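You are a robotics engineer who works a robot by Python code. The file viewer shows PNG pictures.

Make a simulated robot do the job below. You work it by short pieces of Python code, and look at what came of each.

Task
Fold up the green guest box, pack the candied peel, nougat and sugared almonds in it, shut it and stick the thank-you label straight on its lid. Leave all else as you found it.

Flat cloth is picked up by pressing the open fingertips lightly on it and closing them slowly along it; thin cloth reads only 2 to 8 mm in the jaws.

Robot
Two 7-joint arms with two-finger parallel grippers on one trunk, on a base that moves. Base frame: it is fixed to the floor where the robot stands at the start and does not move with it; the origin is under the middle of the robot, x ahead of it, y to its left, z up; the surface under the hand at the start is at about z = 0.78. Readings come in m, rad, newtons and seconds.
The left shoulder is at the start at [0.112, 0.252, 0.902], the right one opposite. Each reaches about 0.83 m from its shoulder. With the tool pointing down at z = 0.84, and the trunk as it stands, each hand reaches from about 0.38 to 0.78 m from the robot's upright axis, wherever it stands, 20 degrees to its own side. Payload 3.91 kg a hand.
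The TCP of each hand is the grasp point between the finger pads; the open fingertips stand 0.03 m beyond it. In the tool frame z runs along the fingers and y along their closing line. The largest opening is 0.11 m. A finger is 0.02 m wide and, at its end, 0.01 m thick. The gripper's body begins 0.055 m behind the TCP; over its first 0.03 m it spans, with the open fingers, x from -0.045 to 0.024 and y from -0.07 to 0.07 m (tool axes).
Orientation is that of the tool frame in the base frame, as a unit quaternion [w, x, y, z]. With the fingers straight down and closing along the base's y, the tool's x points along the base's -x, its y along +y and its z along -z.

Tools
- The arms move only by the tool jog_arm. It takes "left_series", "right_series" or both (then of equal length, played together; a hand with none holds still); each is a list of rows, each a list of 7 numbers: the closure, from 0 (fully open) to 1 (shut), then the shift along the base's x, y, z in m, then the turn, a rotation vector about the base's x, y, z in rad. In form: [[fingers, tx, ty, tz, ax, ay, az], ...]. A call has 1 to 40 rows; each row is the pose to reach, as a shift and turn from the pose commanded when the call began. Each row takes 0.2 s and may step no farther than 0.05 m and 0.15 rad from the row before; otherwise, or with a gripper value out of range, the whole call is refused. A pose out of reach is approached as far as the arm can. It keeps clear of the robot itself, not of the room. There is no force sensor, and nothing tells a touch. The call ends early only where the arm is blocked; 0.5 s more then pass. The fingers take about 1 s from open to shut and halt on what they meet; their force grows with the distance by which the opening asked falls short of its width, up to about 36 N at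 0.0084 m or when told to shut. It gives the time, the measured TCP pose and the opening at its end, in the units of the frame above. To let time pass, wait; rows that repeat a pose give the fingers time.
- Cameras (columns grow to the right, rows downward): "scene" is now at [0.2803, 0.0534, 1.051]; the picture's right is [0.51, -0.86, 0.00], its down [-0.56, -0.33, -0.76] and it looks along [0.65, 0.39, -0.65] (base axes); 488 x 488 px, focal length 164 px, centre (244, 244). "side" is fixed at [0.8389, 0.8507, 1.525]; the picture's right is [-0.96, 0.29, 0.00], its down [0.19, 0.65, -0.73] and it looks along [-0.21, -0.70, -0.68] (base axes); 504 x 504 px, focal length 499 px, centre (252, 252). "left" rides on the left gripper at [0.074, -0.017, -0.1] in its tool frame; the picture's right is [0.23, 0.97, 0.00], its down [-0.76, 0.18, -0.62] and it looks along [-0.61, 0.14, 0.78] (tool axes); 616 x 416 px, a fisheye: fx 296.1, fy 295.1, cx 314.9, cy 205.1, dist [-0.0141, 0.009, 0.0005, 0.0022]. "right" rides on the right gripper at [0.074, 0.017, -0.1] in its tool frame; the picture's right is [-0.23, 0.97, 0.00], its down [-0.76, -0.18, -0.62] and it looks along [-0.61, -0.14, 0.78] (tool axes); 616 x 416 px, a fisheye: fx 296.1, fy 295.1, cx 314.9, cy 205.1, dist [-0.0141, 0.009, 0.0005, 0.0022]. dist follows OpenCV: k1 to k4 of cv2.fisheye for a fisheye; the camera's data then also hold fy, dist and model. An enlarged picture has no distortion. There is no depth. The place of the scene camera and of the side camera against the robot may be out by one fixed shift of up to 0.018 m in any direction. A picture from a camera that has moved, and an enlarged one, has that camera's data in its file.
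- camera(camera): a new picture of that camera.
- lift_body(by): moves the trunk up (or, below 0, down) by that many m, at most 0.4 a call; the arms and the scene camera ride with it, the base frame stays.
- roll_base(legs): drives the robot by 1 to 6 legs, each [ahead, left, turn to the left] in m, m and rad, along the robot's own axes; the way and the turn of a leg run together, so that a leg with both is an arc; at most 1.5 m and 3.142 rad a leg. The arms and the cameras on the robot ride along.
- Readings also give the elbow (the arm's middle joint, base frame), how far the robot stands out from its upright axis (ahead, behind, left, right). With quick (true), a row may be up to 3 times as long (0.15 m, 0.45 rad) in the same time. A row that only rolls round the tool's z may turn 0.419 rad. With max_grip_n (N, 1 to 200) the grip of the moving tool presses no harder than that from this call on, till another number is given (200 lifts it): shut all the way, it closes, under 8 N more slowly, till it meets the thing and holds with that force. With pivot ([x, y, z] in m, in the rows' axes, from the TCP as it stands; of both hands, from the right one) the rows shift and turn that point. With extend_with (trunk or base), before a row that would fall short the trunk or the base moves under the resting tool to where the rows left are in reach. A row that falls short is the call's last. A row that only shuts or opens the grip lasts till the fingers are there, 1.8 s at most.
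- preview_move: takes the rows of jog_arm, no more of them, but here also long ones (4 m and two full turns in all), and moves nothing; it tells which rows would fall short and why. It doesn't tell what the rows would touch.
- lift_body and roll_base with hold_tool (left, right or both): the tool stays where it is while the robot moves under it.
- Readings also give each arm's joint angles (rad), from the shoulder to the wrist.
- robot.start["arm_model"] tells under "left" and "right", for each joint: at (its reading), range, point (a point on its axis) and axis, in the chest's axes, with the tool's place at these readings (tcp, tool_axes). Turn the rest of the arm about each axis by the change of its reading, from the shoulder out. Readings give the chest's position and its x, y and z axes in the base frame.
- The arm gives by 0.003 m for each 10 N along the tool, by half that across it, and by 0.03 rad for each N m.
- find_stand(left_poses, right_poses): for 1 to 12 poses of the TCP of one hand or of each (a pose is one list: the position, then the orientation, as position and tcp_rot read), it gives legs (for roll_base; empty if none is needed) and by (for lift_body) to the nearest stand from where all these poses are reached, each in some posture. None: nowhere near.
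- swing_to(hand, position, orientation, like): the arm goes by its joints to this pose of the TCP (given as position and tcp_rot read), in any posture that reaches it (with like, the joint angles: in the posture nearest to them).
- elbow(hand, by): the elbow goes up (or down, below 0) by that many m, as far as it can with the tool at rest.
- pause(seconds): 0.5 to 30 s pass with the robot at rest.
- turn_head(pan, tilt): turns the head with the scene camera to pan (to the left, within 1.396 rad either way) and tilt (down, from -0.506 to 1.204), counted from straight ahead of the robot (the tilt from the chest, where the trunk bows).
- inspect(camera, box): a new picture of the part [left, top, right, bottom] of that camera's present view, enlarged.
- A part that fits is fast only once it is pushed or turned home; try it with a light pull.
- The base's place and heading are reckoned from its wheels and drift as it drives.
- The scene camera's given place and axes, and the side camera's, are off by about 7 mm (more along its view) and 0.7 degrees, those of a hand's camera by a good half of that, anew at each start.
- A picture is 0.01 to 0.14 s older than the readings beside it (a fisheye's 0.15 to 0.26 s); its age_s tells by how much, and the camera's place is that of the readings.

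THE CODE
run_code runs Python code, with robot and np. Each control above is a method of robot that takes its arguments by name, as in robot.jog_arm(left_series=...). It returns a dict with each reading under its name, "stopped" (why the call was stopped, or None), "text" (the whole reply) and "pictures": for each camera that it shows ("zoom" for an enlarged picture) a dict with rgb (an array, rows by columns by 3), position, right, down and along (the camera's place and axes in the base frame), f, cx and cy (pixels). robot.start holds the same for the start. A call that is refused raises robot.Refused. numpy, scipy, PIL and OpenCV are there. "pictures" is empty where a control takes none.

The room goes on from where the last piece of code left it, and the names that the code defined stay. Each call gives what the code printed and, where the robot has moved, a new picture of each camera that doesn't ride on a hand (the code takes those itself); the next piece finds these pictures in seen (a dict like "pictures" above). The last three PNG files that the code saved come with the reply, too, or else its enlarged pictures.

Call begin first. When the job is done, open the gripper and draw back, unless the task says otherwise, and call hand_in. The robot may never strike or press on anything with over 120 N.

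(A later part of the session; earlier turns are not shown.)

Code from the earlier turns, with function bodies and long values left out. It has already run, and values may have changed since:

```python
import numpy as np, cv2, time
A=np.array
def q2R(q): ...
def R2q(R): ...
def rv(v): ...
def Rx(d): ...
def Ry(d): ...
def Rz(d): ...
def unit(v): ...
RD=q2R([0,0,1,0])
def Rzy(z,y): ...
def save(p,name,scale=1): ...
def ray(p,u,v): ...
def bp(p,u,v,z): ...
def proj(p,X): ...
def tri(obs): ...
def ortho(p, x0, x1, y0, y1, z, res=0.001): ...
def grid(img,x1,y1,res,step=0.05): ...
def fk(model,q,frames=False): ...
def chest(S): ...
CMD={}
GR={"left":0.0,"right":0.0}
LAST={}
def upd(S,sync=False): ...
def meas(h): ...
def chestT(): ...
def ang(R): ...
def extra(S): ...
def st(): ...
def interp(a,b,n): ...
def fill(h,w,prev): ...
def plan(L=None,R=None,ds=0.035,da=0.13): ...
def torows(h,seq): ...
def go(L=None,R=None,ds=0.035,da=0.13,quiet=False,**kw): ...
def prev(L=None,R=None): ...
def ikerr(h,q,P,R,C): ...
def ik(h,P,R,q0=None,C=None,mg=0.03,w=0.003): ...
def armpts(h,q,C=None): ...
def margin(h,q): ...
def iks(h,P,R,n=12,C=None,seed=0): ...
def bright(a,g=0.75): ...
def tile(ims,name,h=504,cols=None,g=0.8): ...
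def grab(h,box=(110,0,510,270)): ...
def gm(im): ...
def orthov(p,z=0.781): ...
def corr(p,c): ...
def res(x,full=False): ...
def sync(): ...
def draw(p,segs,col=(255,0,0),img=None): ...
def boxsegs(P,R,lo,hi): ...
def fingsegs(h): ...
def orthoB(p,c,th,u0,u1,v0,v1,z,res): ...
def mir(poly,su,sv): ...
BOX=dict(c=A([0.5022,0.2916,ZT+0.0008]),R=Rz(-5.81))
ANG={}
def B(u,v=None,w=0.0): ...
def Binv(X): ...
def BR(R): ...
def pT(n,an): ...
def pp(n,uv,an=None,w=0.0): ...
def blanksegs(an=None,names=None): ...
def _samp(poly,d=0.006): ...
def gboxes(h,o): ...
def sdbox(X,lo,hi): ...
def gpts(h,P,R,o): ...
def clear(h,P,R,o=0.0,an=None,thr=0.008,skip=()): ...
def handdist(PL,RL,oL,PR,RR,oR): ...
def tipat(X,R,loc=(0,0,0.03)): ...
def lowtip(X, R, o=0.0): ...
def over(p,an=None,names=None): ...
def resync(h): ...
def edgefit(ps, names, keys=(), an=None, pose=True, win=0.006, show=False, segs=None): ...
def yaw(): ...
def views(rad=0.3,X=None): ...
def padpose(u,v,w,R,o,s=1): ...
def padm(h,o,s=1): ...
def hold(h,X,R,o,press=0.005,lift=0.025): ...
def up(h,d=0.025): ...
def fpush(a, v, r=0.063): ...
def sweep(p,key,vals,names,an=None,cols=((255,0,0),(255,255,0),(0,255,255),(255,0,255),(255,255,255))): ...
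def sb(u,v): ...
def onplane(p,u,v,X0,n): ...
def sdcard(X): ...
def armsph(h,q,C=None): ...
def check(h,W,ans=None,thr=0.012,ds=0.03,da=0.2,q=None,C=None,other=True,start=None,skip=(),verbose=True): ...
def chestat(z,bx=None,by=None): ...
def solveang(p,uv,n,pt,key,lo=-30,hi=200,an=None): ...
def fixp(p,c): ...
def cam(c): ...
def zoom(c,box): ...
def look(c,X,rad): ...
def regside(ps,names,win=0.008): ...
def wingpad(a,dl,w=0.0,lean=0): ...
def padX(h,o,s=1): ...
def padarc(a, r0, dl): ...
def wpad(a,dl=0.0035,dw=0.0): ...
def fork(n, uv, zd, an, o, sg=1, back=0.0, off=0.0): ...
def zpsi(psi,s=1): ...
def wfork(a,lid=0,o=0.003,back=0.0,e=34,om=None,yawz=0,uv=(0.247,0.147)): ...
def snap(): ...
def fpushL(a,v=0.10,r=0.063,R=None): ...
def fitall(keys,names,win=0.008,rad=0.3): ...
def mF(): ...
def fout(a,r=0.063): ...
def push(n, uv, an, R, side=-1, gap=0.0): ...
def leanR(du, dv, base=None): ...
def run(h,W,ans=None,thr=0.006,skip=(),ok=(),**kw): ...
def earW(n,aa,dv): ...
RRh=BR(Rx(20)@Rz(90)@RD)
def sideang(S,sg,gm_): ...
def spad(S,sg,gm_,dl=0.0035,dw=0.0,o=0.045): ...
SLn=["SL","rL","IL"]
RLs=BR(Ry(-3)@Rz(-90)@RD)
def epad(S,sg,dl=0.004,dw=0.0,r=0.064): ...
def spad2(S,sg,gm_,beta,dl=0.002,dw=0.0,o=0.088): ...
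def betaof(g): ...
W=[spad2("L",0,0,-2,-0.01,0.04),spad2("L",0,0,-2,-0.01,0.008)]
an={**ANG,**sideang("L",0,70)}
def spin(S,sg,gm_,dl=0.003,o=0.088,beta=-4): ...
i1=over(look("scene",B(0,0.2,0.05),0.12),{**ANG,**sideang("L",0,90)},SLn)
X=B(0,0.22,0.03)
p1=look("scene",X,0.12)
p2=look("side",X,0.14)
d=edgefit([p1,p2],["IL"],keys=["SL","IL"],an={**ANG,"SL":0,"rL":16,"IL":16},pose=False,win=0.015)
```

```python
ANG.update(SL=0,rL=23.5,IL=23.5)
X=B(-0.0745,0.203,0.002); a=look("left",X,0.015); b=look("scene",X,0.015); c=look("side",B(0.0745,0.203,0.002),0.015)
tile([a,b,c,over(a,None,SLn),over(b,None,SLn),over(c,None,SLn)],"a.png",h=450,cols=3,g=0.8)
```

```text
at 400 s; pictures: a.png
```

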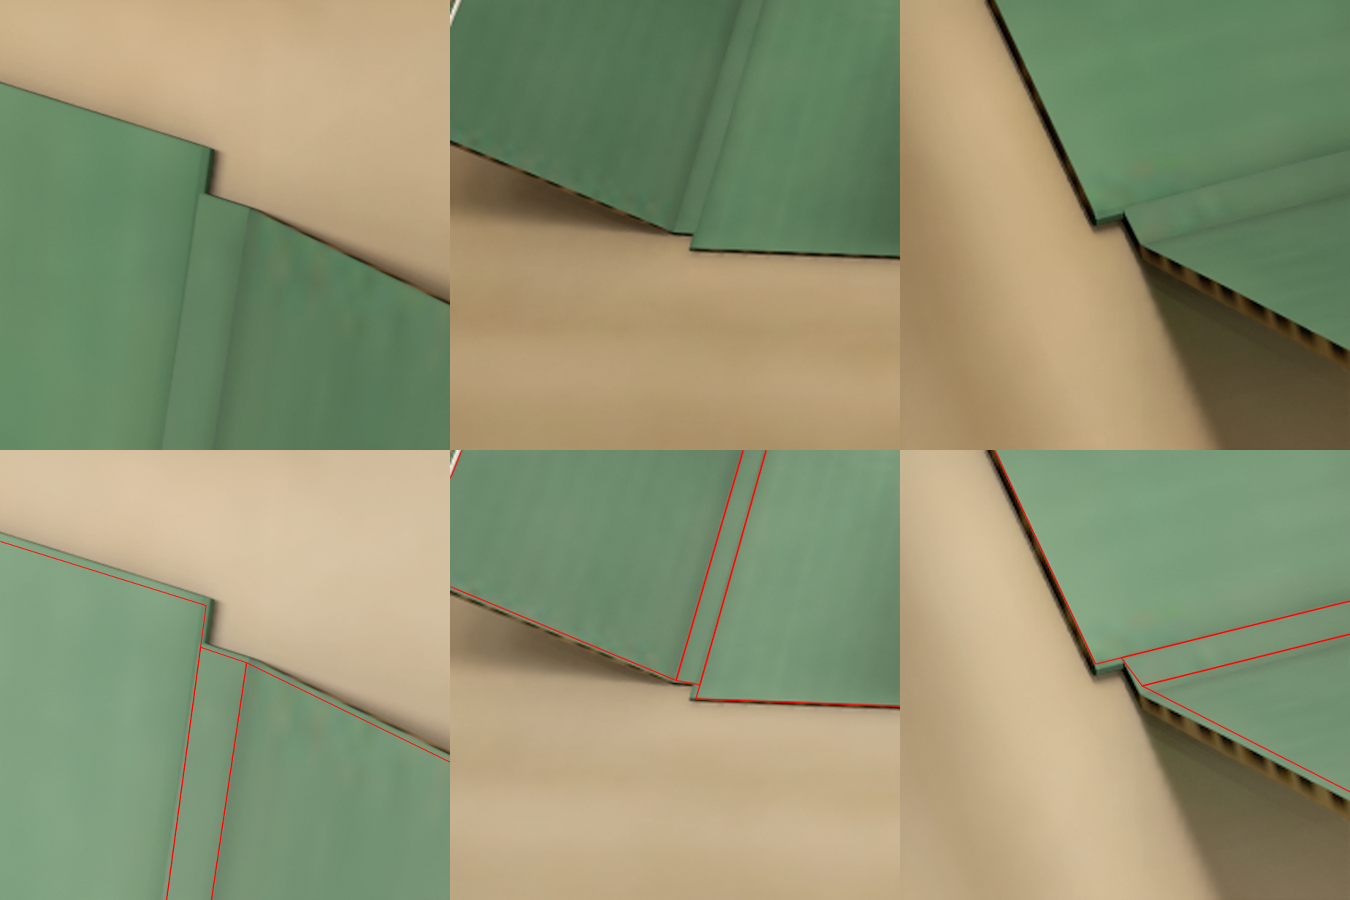

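```python
ANG.update(SL=0,rL=19,IL=28)
up("right",0.03); hold("right",B(-0.003,-0.09,0),RRh,0.07,press=0.005)
ps=fitall([],["IR","T"]); 
def sfork(S,sg,gm_,o,back=0.0):
    s=1 if S=="L" else -1; an=sideang(S,sg,gm_)
    return fork("I"+S,(0,s*0.240),(0,-s),an,o,-s,back),an
print(sfork("L",0,47,0.016)[0][1])
W=[(B(0,0.33,0.16),BR(Rx(-25)@RD),0.85),sfork("L",0,47,0.016,0.06)[0],sfork("L",0,47,0.016)[0]]; b,q=check("left",W,thr=0.005)
PATH=[(6,47),(15,46),(25,45),(35,43),(45,41),(55,38),(65,35),(75,32),(83,30),(89,29)]; WA=[sfork("L",a,g,0.004) for a,g in PATH]
check("left",[w[0] for w in WA],[w[1] for w in WA],q=q,start=W[-1],skip=("IL",),thr=0.02)
go(L=W[:2],quiet=True); resync("left"); go(L=W[1:2],quiet=True)
X=B(0,0.26,0.06); tile([over(look("scene",X,0.1),None,SLn),over(look("left",X,0.06),None,SLn)],"a.png",h=560,g=0.9)
```

```text
fit n 51 med mm 0.24 c [0.4439 0.3358 0.781 ] yaw -1.39 {}
[[-0.9997  0.0177 -0.0165]
 [ 0.0242  0.7311 -0.6818]
 [ 0.     -0.682  -0.7314]]
check left {} q [ 1.48  1.03 -1.28  1.66  1.98 -1.05  0.33]
check left {'ik': (0.0198, 2), 'jlim': (0.0124, 9)} q [ 2.03  0.19 -1.67  1.57  1.44 -1.95  1.33]
at 407 s; pictures: scene, side, a.png
```

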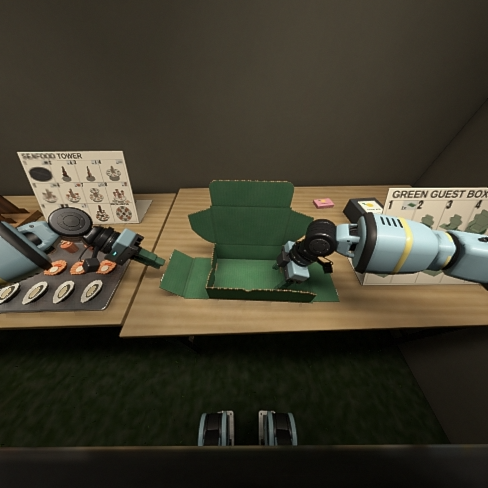

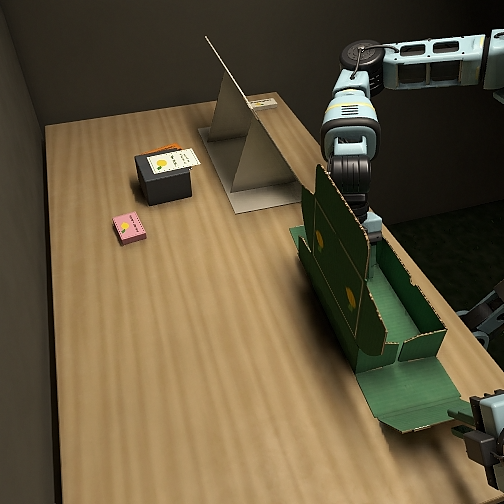

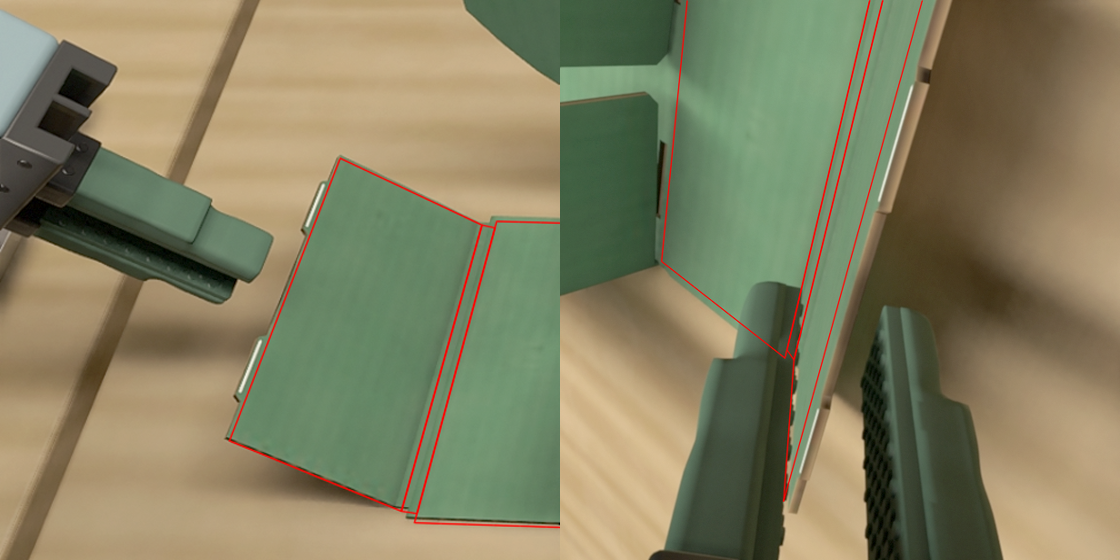

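```python
BOX["c"][:2]+=[0.0008,0.0012]
go(L=[sfork("L",0,47,0.016)[0]],ds=0.02,quiet=True); go(L=[sfork("L",0,47,0.004)[0]]*2,quiet=True)
WA=[sfork("L",a,g,0.004) for a,g in PATH]
go(L=[w[0] for w in WA[:8]],da=0.09); an={**ANG,**WA[7][1]}
X=B(0,0.13,0.08); tile([over(look("scene",X,0.14),an),over(look("side",X,0.15),an)],"a.png",h=700,g=0.9)
```

```text
L [0.447  0.458  0.9283] err mm [-0.7 -0.4  2.8] rot deg [0.2 0.1 0. ] open 0.0034 q [ 2.05  0.38 -1.63  1.71  1.48 -1.8   1.29]
R [0.4401 0.2359 0.8148] err mm [ 0.8 -1.7  6.2] rot deg [ 0.2 -0.1 -0.1] open 0.0698 q [ 1.84  0.67 -1.71  1.81  1.48 -1.02 -0.4 ]
at 413 s; pictures: scene, side, a.png
```

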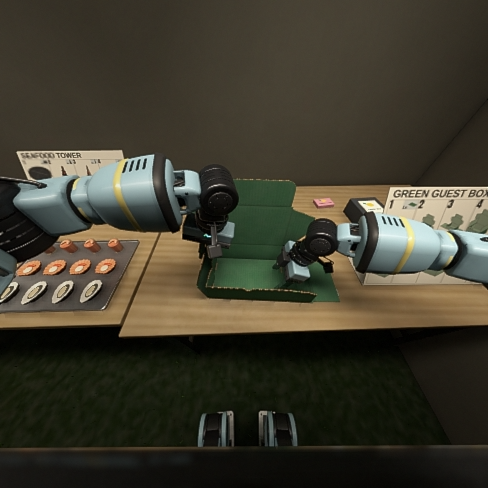

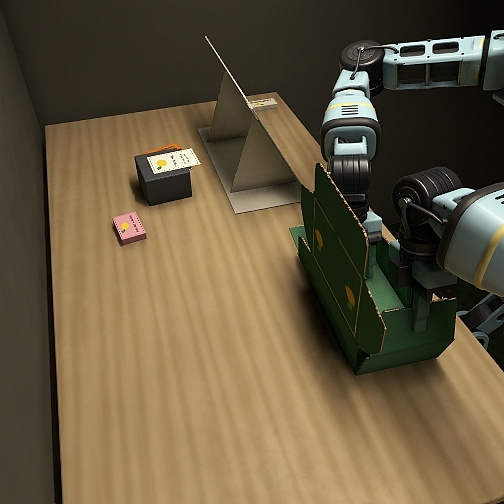

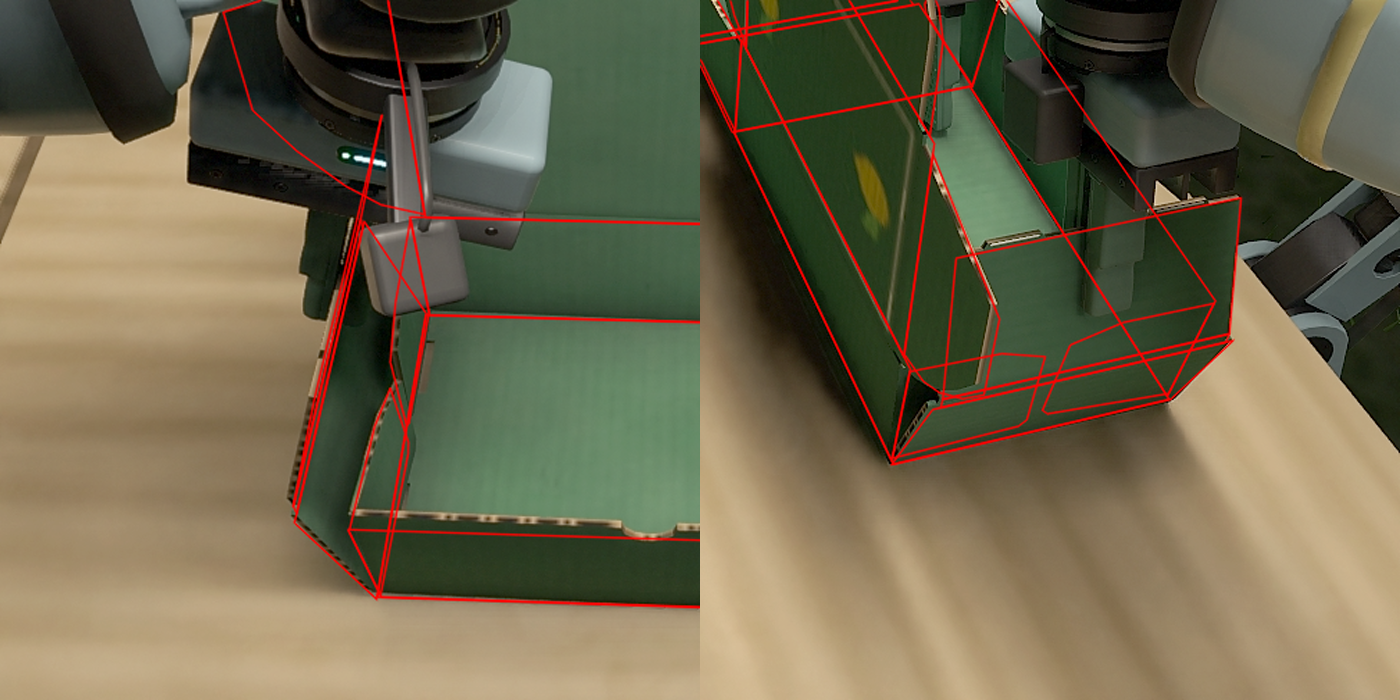

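```python
go(L=[sfork("L",a,g,0.004)[0] for a,g in ((83,29),(90,26))]); robot.pause(seconds=1)
X=B(-0.03,0.12,0.06); i1=over(look("scene",X,0.08),{**ANG,**sideang("L",89,27)})
go(L=[sfork("L",a,g,0.004)[0] for a,g in ((80,31),(68,38),(58,44))],quiet=True)
go(L=[sfork("L",58,44,0.03)[0]]*2+[sfork("L",58,44,0.03,0.065)[0]],quiet=True)
ANG.update(sideang("L",58,44)); X=B(0,0.15,0.07); p1=look("scene",X,0.14); p2=look("side",X,0.15)
tile([i1,over(p1),over(p2)],"a.png",h=560,g=0.9)
```

```text
L [0.4457 0.4272 0.9258] err mm [-1.2  0.   1.5] rot deg [ 0.3 -0.1 -0.1] open 0.0037 q [ 2.16  0.2  -1.81  1.59  1.58 -1.8   1.34]
R [0.4401 0.2359 0.8149] err mm [ 0.8 -1.7  6.3] rot deg [ 0.2 -0.1 -0.1] open 0.0698 q [ 1.86  0.67 -1.73  1.81  1.48 -1.   -0.4 ]
at 417 s; pictures: scene, side, a.png
```

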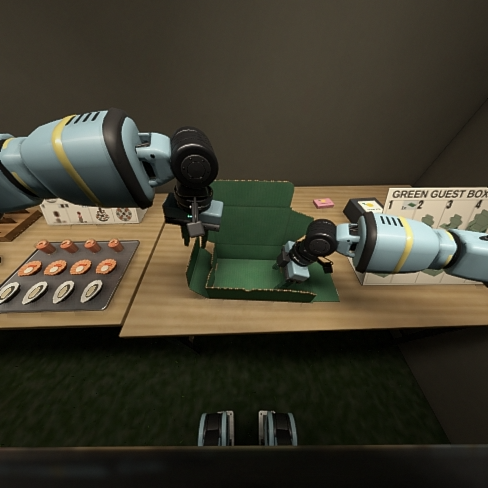

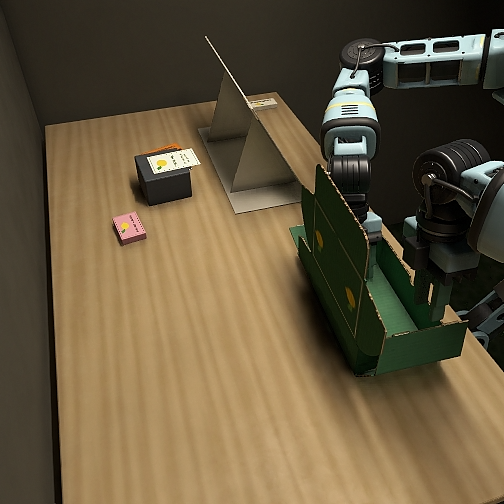

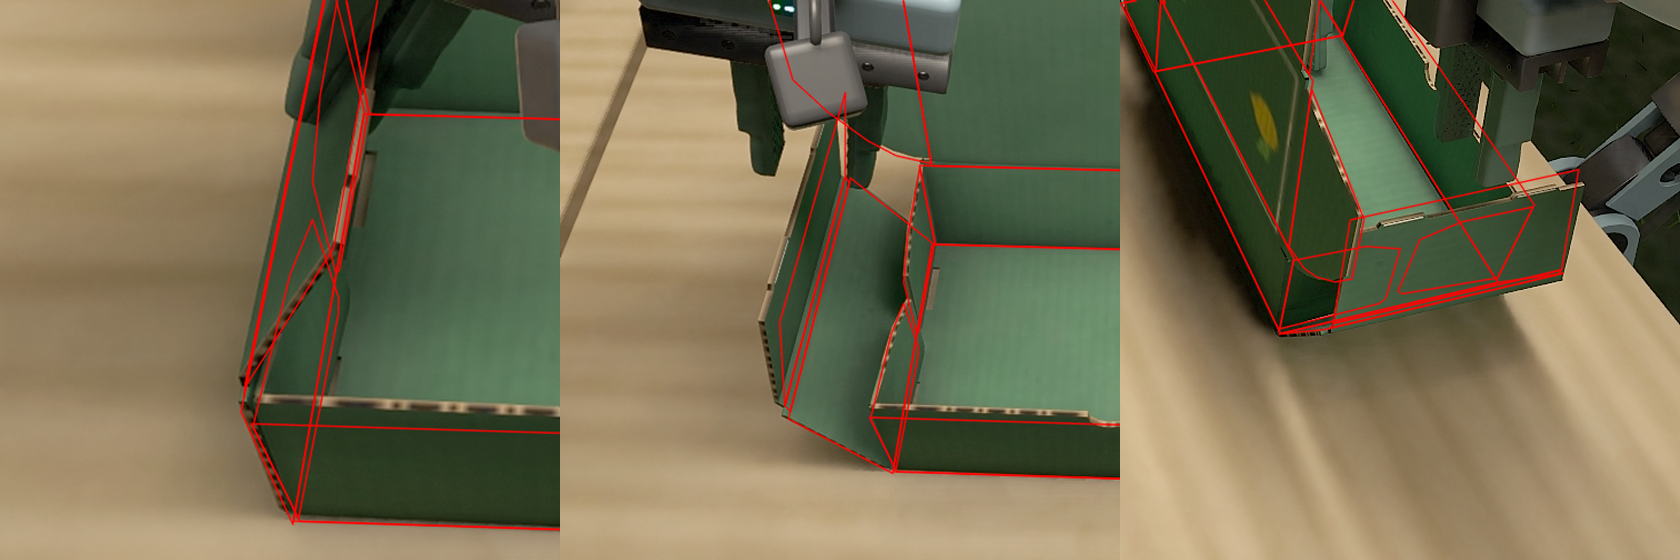

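```python
ANG.update(sideang("L",56,41)); ANG.update(F=90)
def roll(S,sg,gm_,ra=0.042,rb=0.042,lean=None,o=None,r1=None,gap=0.0):
    s=1 if S=="L" else -1; an={**ANG,**sideang(S,sg,gm_)}
    if r1 is not None: an["r"+S]=r1; an["I"+S]=gm_-r1
    Ao=Binv(pp("S"+S,(0,s*(0.12+ra)),an,-0.001-gap)); Bi=Binv(pp("I"+S,(0,s*(0.2055+rb)),an,-0.001-gap))
    d=Ao-Bi; ln=np.degrees(np.arctan2(-d[2],s*d[1])) if lean is None else lean; o=np.linalg.norm(d) if o is None else o
    R=BR(Rx(-s*ln)@RD); return (tipat(B(Bi),R,(0,-s*o/2,0.03)),R,1-o/0.11),{k:an[k] for k in("S"+S,"r"+S,"I"+S)},ln,o
for t in ((78,65),(88,75),(90,90),(90,120),(90,150),(90,170),(90,180)): print(t,np.round(roll("L",*t)[2:],4))
l0,o0=roll("L",78,65)[2:]
W1=[roll("L",56,41,lean=l0,o=o0,gap=0.02),roll("L",56,41,lean=l0,o=o0),roll("L",67,53,lean=l0,o=o0)]+[roll("L",*t) for t in((78,65),(85,72),(89,80),(90,90))]
W0=[(CMD["left"][0]+[0,0.0,0.02],),(B(0,0.25,0.21),BR(Rx(-30)@RD),W1[0][0][2]),(W1[0][0][0]+[0,0.02,0.03],)+W1[0][0][1:],W1[0][0]]
run("left",W0,quiet=True,ok=("IL-tip",)); resync("left")
run("left",[w[0] for w in W1[1:]],[w[1] for w in W1[1:]],ok=("IL-tip","SL-tip"),da=0.08,ds=0.015)
an={**ANG,**W1[-1][1]}; X=B(0,0.09,0.06); tile([over(look("scene",X,0.11),an),over(look("side",X,0.13),an),look("left",B(-0.06,0.09,0.08),0.05)],"a.png",h=600,g=0.9)
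```

```text
(78, 65) [67.4265  0.0743]
(88, 75) [52.024   0.0705]
(90, 90) [41.8269  0.0639]
(90, 120) [24.8165  0.0479]
(90, 150) [5.5058 0.0293]
(90, 170) [-12.9476   0.0162]
(90, 180) [-30.4655   0.0099]
check left {} q [ 1.45  1.03 -1.29  1.59  2.51 -1.01 -0.04]
check left {'IL-tip-': (-0.0006, 0), 'SL-tip+': (0.001, 2), 'eBL-tip+': (0.0032, 5), 'eFL-tip+': (0.0057, 5)} q [ 1.85  0.82 -1.67  1.8   1.92 -0.81  0.71]
L [0.4494 0.4589 0.8659] err mm [ 1.8  4.8 -0.8] rot deg [ 0.2 -0.3  0. ] open 0.0559 q [ 1.87  0.82 -1.7   1.79  1.94 -0.79  0.68]
R [0.4397 0.2355 0.8144] err mm [ 0.4 -2.1  5.8] rot deg [ 0.1 -0.2  0. ] open 0.0697 q [ 1.85  0.67 -1.74  1.81  1.49 -1.   -0.4 ]
at 425 s; pictures: scene, side, a.png
```

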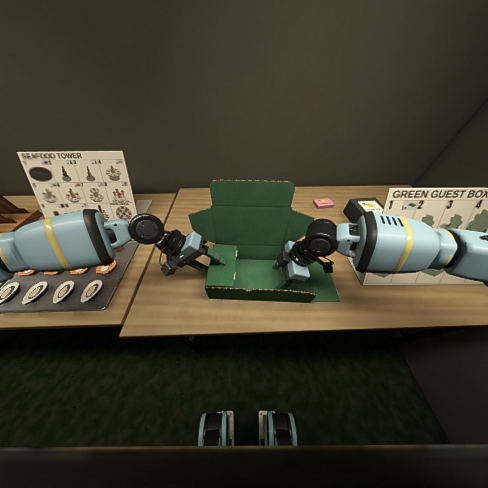

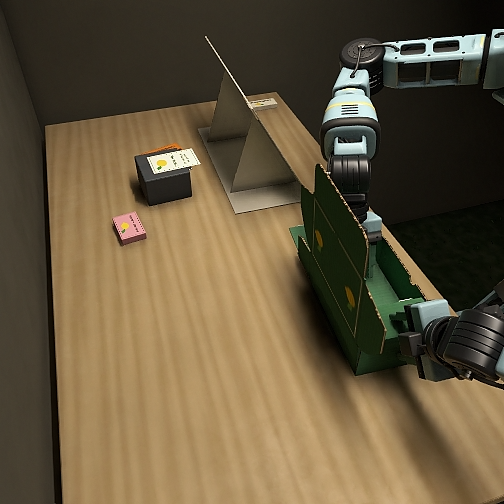

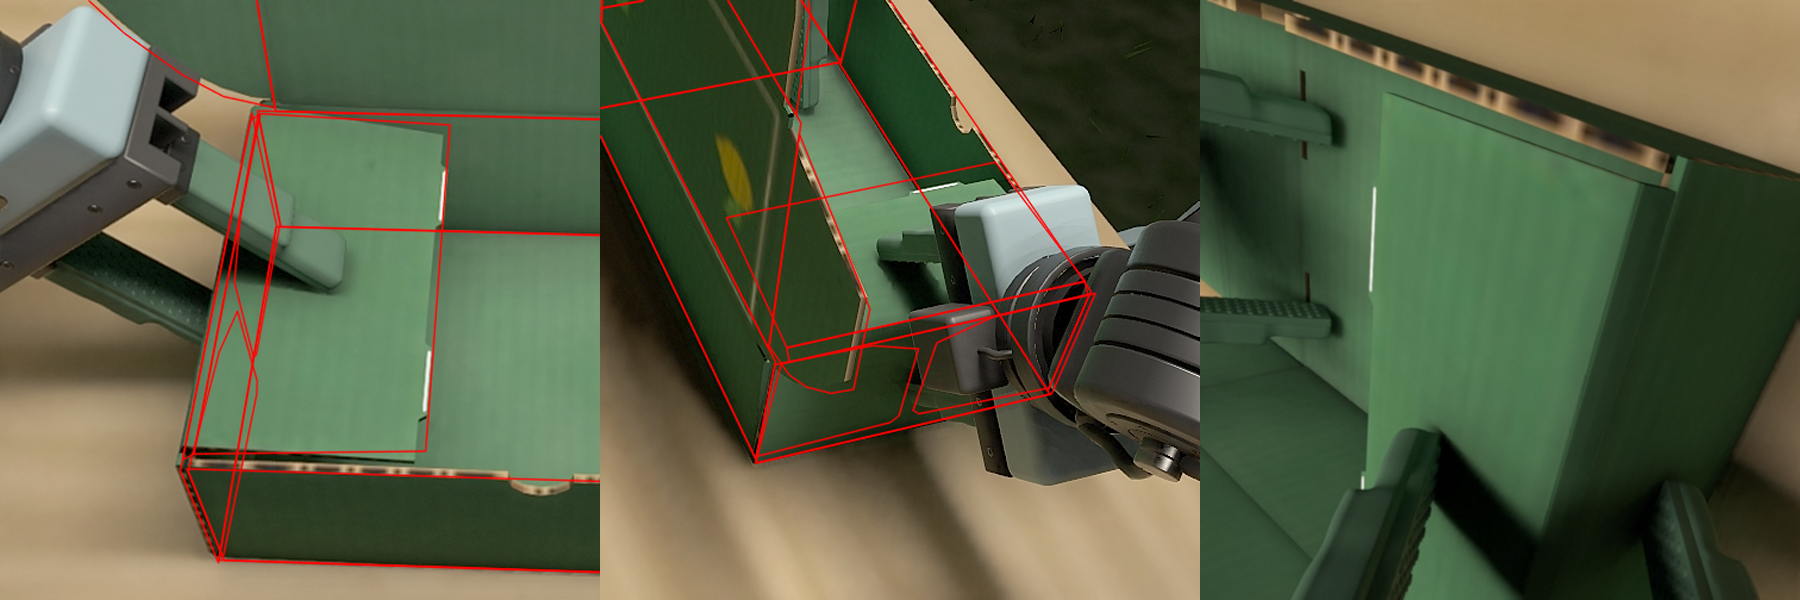

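```python
upd(robot.pause(seconds=1)); st(); print(GR, 0.11*(1-GR["left"]))
P,R=meas("left"); o=LAST["left_opening"]; print(Binv(P+R@[0,o/2,.03]),Binv(P+R@[0,-o/2,.03]))
p=look("scene",B(0,0.12,0.05),0.07); p2=look("left",B(0,0.10,0.05),0.06)
tile([draw(p,fingsegs("left"),(255,255,0),over(p,an,["SL","rL","IL","F"])),draw(p2,fingsegs("left"),(255,255,0),over(p2,an,["SL","rL","IL","F"]))],"a.png",h=700,g=0.9)
```

```text
L [0.4483 0.4557 0.8659] err mm [ 0.7  1.6 -0.8] rot deg [ 0.1 -0.4  0.1] open 0.0639 q [ 1.87  0.82 -1.7   1.79  1.94 -0.79  0.69]
R [0.4397 0.2355 0.8143] err mm [ 0.4 -2.1  5.7] rot deg [ 0.1 -0.2  0. ] open 0.0697 q [ 1.85  0.67 -1.74  1.81  1.49 -1.   -0.4 ]
{'left': np.float64(0.41933114651801384), 'right': 0.36363636363636354} 0.06387357388301848
[0.001  0.1227 0.0412] [0.0007 0.075  0.0838]
at 426 s; pictures: scene, side, a.png
```

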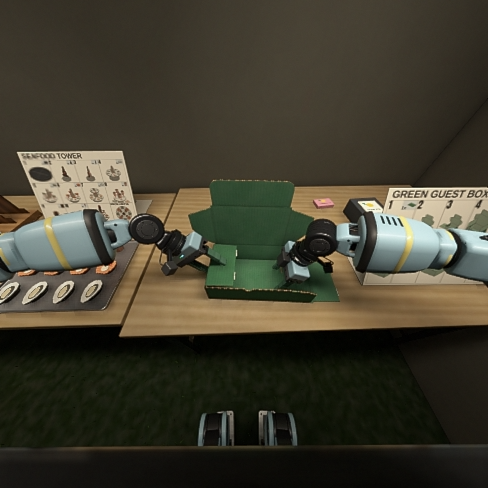

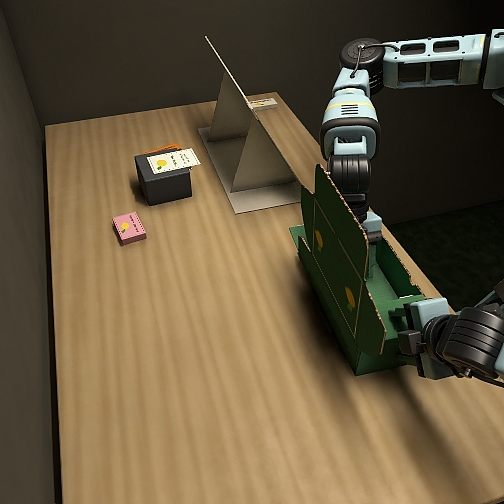

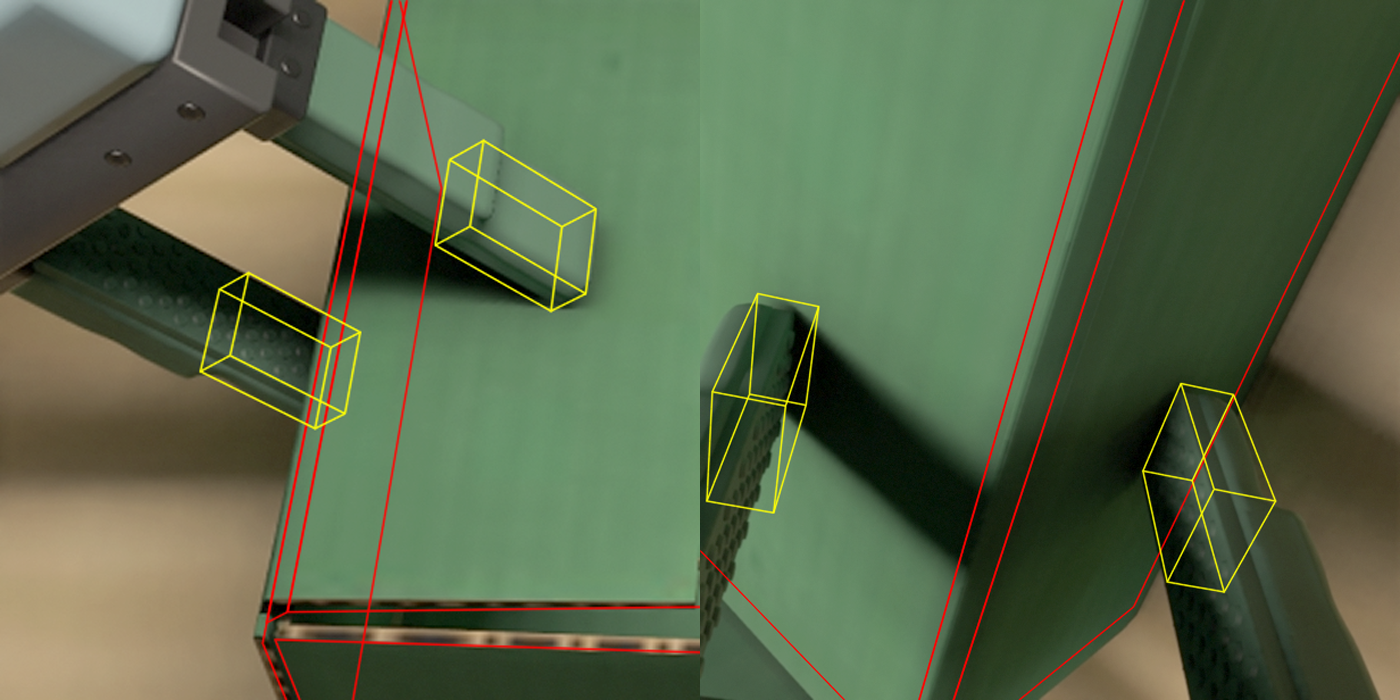

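```python
def tips(h):
    P,R=meas(h); o=LAST[h+"_opening"]; return np.round(Binv(P+R@[0,o/2,.03])[1:],4),np.round(Binv(P+R@[0,-o/2,.03])[1:],4),o
def rstep(h,S,*a,**k):
    w,an,ln,o=roll(S,*a,**k); key=h[0].upper()
    go(**{key:[(w[0],w[1])]},quiet=True,da=0.08,ds=0.01); go(**{key:[w]},quiet=True); upd(robot.pause(seconds=0.5))
    print(a,"lean",round(ln,1),"o",round(o,4),tips(h),"err",np.round((meas(h)[0]-CMD[h][0])*1000,1)); return an
for g_ in (105,120,135,150): an=rstep("left","L",89,g_)
an={**ANG,**an}; X=B(0,0.09,0.04); tile([over(look("scene",X,0.11),an),look("scene",B(0,0.1,0.0),0.06),look("right",B(0,0.1,0.02),0.08)],"a.png",h=600,g=0.8)
```

```text
(89, 105) lean 34.5 o 0.0563 (array([0.1228, 0.0423]), array([0.0759, 0.0747]), 0.057) err [1.5 0.9 0.6]
(89, 120) lean 25.8 o 0.0479 (array([0.1228, 0.0429]), array([0.0795, 0.064 ]), 0.0482) err [1. 1. 1.]
(89, 135) lean 16.7 o 0.0389 (array([0.1232, 0.0429]), array([0.0853, 0.0543]), 0.0396) err [1.  1.1 1. ]
(89, 150) lean 6.5 o 0.0293 (array([0.1237, 0.0442]), array([0.0942, 0.0474]), 0.0297) err [0.1 1.7 2.2]
at 434 s; pictures: scene, side, a.png
```

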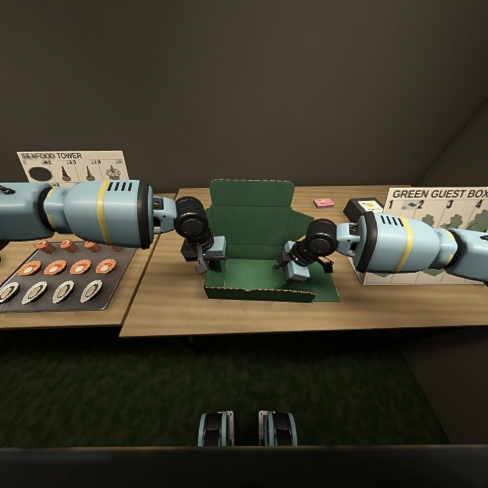

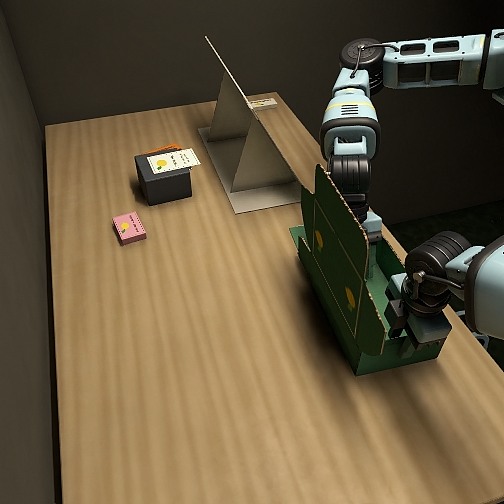

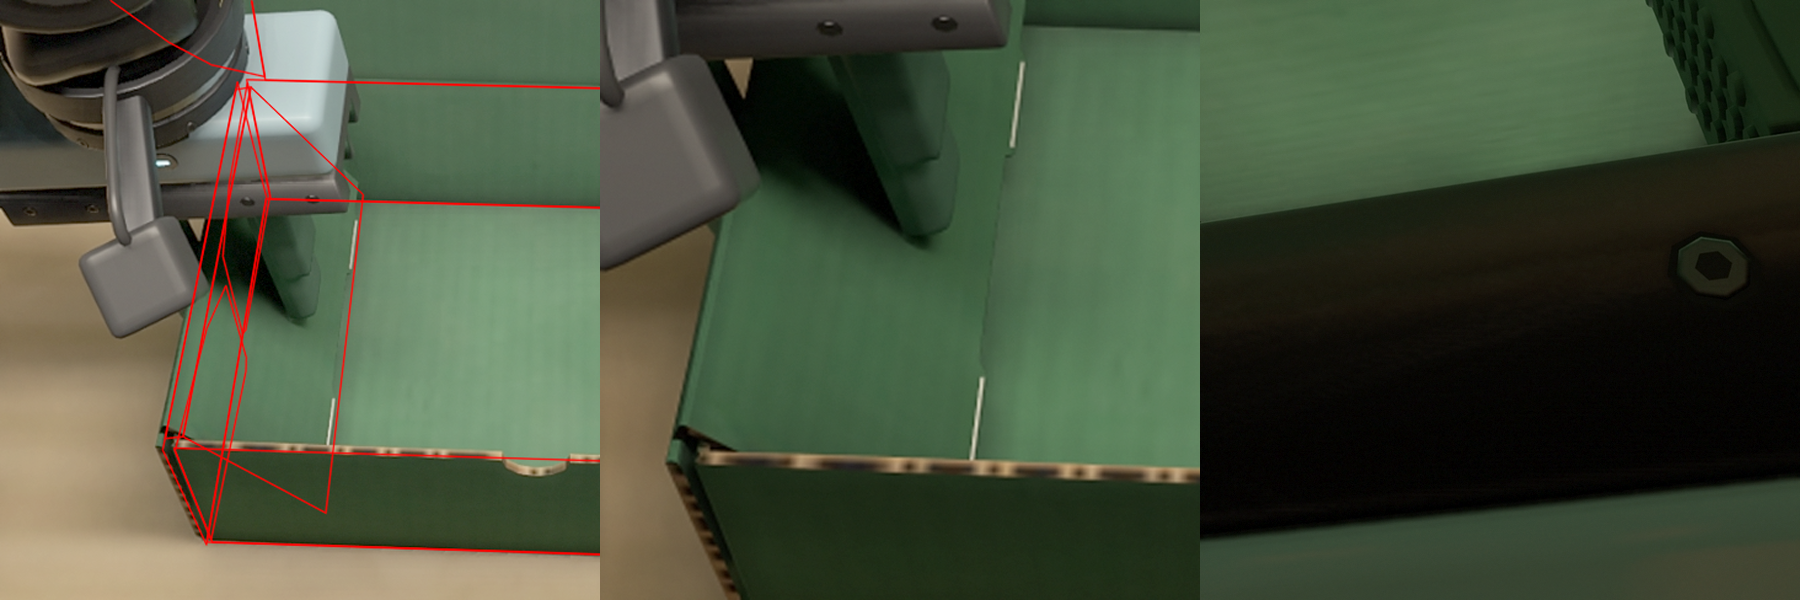

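```python
def sq(h,S,o,w=0.044,lean=0.0,vo=0.1222,oc=None):
    s=1 if S=="L" else -1; R=BR(Rx(-s*lean)@RD); key=h[0].upper()
    P=tipat(B(0,s*vo,w),R,(0,s*o/2,0.03)); g=1-(o if oc is None else oc)/0.11
    go(**{key:[(P,R)]},quiet=True); go(**{key:[(P,R,g)]},quiet=True); upd(robot.pause(seconds=0.5))
    print(o,tips(h),"err",np.round((meas(h)[0]-CMD[h][0])*1000,1))
ims=[]
for o,ln in ((0.023,2),(0.018,0),(0.014,0)):
    sq("left","L",o,lean=ln); ims.append(look("scene",B(0.0,0.10,0.01),0.06))
tile(ims,"a.png",h=600,g=0.7)
```

```text
0.023 (array([0.1234, 0.0456]), array([0.097 , 0.0467]), 0.0264) err [ 0.9 -0.4  1.7]
0.018 (array([0.1234, 0.046 ]), array([0.1039, 0.046 ]), 0.0195) err [-0.3  0.6  2. ]
0.014 (array([0.1225, 0.0455]), array([0.1058, 0.0455]), 0.0167) err [-0.2 -0.9  1.5]
at 439 s; pictures: scene, side, a.png
```

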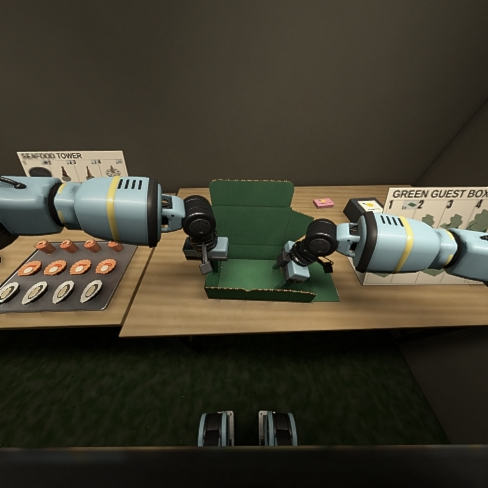

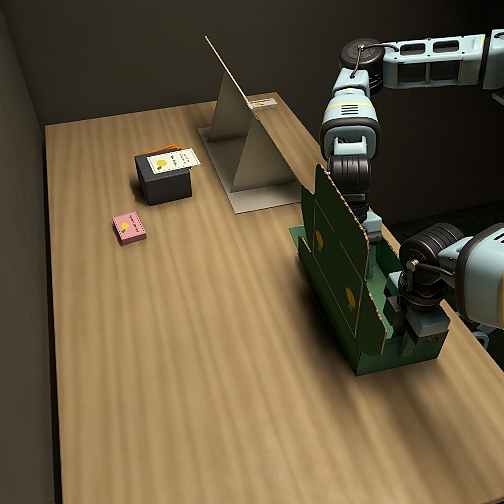

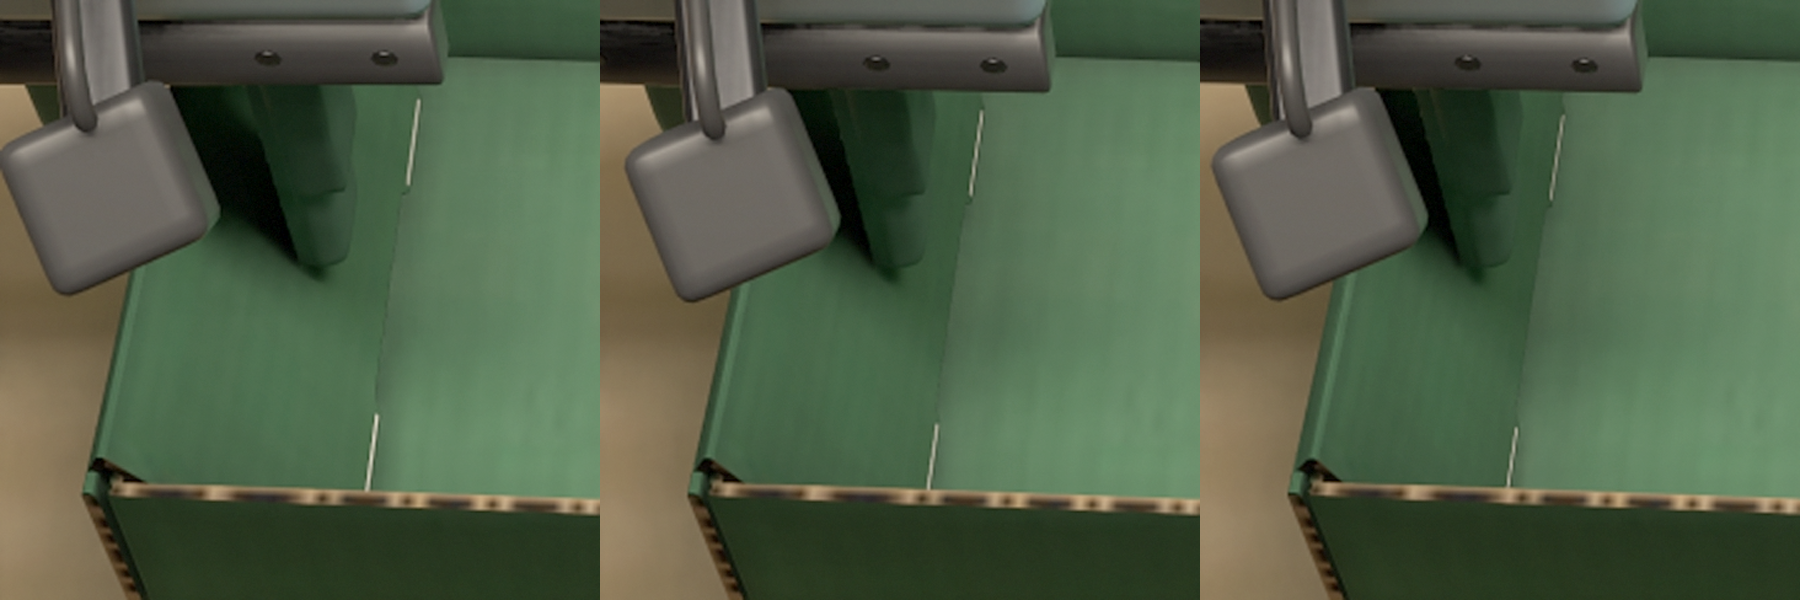

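```python
ims=[]
for o,oc in ((0.012,0.0105),(0.010,0.007),(0.009,0.0035)):
    sq("left","L",o,oc=oc); ims.append(look("scene",B(0.0,0.10,0.01),0.06))
tile(ims,"a.png",h=600,g=0.7)
```

```text
0.012 (array([0.1221, 0.0458]), array([0.108 , 0.0458]), 0.0141) err [ 0.2 -1.1  1.8]
0.01 (array([0.123 , 0.0444]), array([0.1126, 0.0444]), 0.0104) err [1.1 0.8 0.4]
0.009 (array([0.1217, 0.0455]), array([0.1132, 0.0455]), 0.0085) err [ 0.4 -0.2  1.5]
at 444 s; pictures: scene, side, a.png
```

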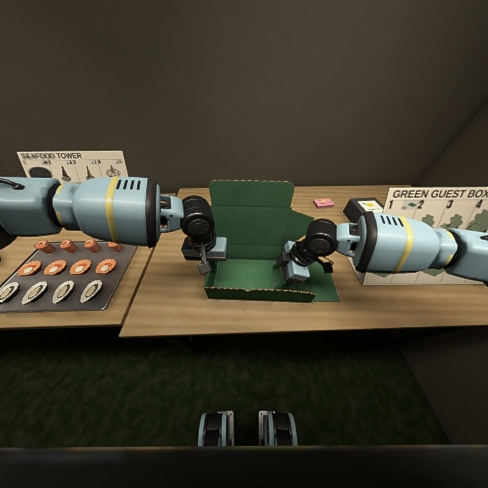

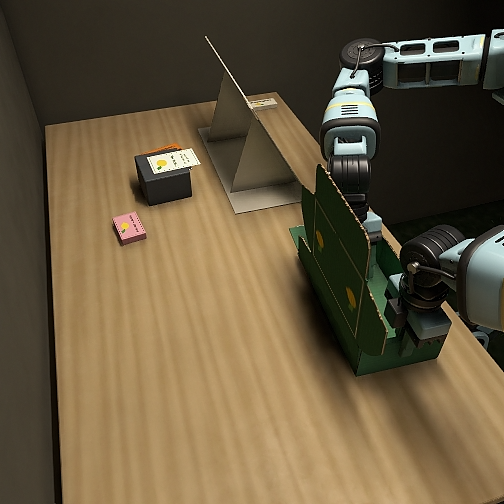

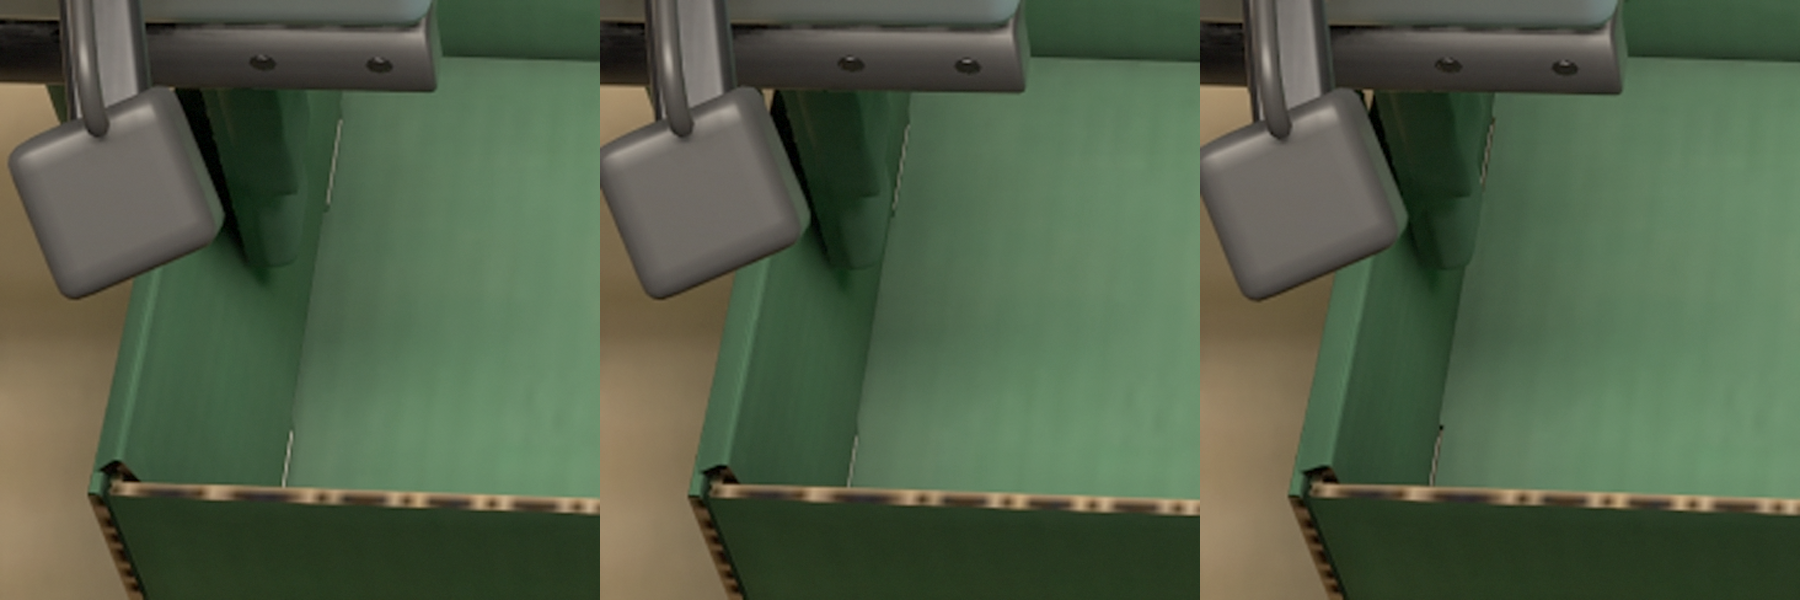

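```python
a=look("scene",B(0.04,0.114,0.0),0.02); b=look("scene",B(-0.04,0.114,0.0),0.02); c=look("left",B(-0.04,0.114,0.0),0.025); d=look("left",B(-0.07,0.117,0.078),0.015); e=look("side",B(0.0,0.12,0.0),0.09)
tile([a,b,c,d,e,cam("left")],"a.png",h=500,cols=3,g=0.6)
```

```text
at 444 s; pictures: a.png
```

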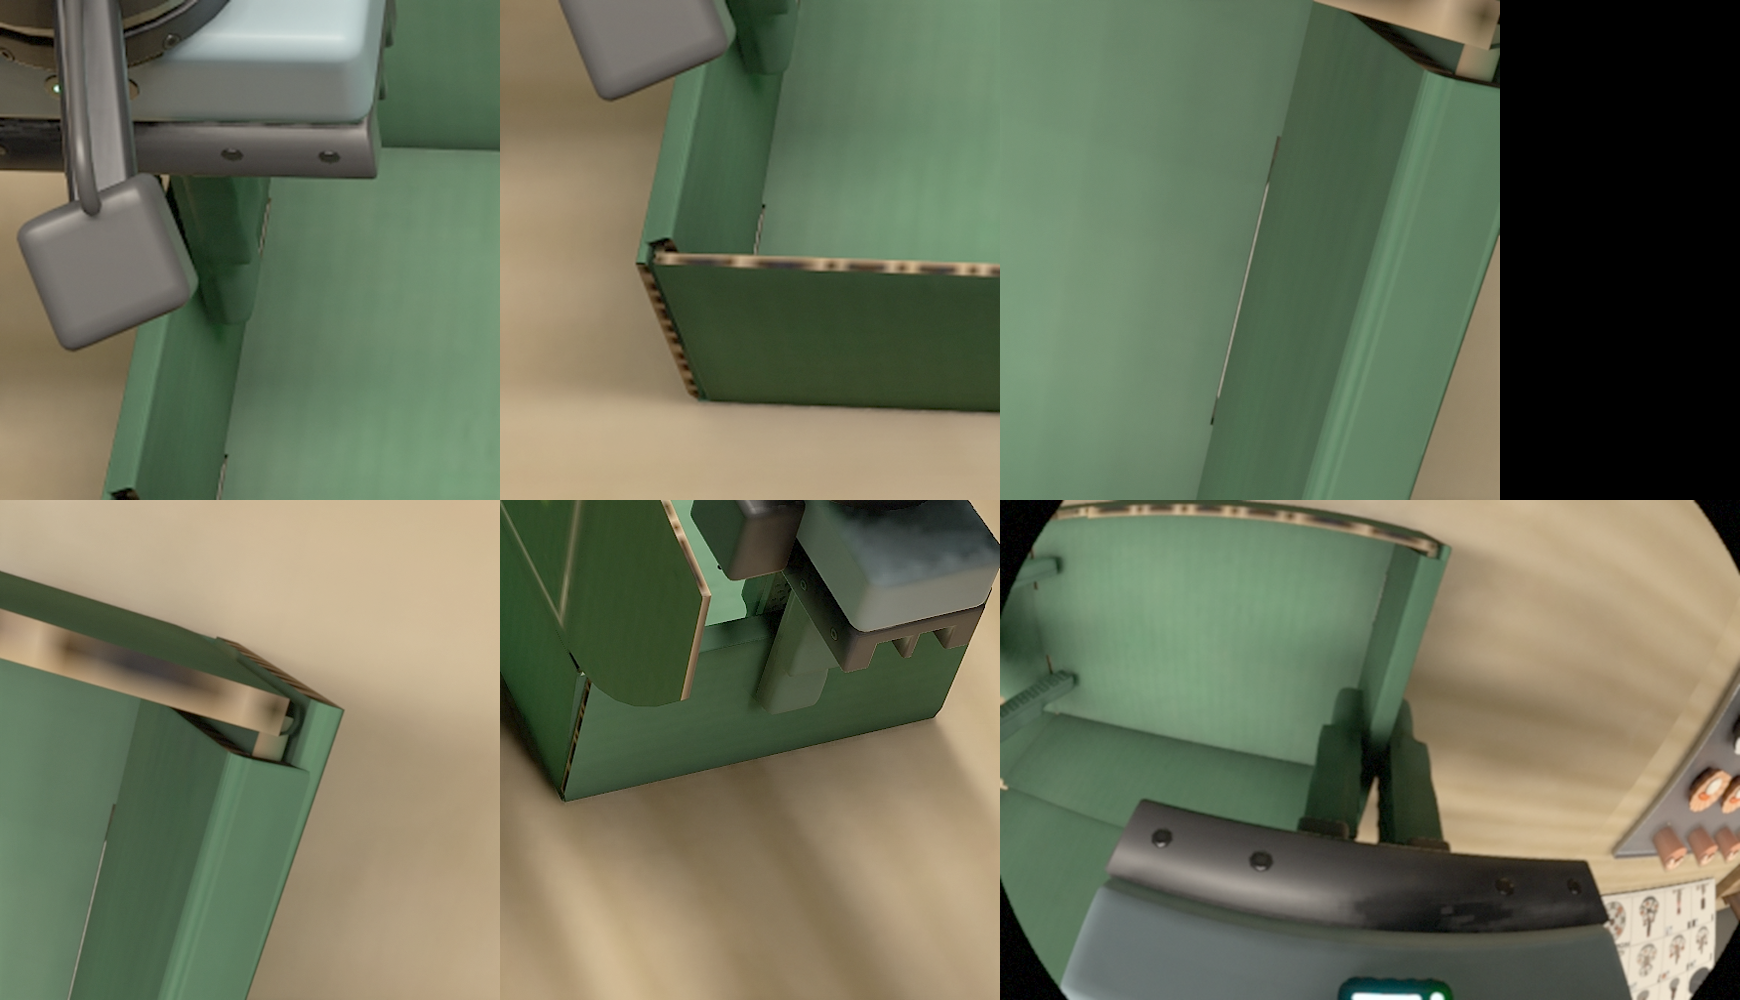

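```python
go(L=[(None,None,1-0.03/0.11)]*2,quiet=True); upd(robot.pause(seconds=1)); print(tips("left"))
c=look("left",B(-0.04,0.114,0.0),0.025)
go(L=[(CMD["left"][0]+[0,0,0.06],),(CMD["left"][0]+[-0.03,0.1,0.13],)],quiet=True)
ANG.update(SL=90,rL=90,IL=90,eFL=90,eBL=90,F=90,B=90,lid=-3)
ps=fitall(["lid"],["IR","T","WL","WR","eBR"])
tile([c,look("scene",B(0.0,0.10,0.03),0.08),over(ps[0])],"a.png",h=600,g=0.7)
```

```text
(array([0.1319, 0.0456]), array([0.1014, 0.0458]), 0.0305)
fit n 71 med mm 0.31 c [0.4456 0.3365 0.781 ] yaw -1.73 {'lid': np.float64(-4.1)}
at 448 s; pictures: scene, side, a.png
```

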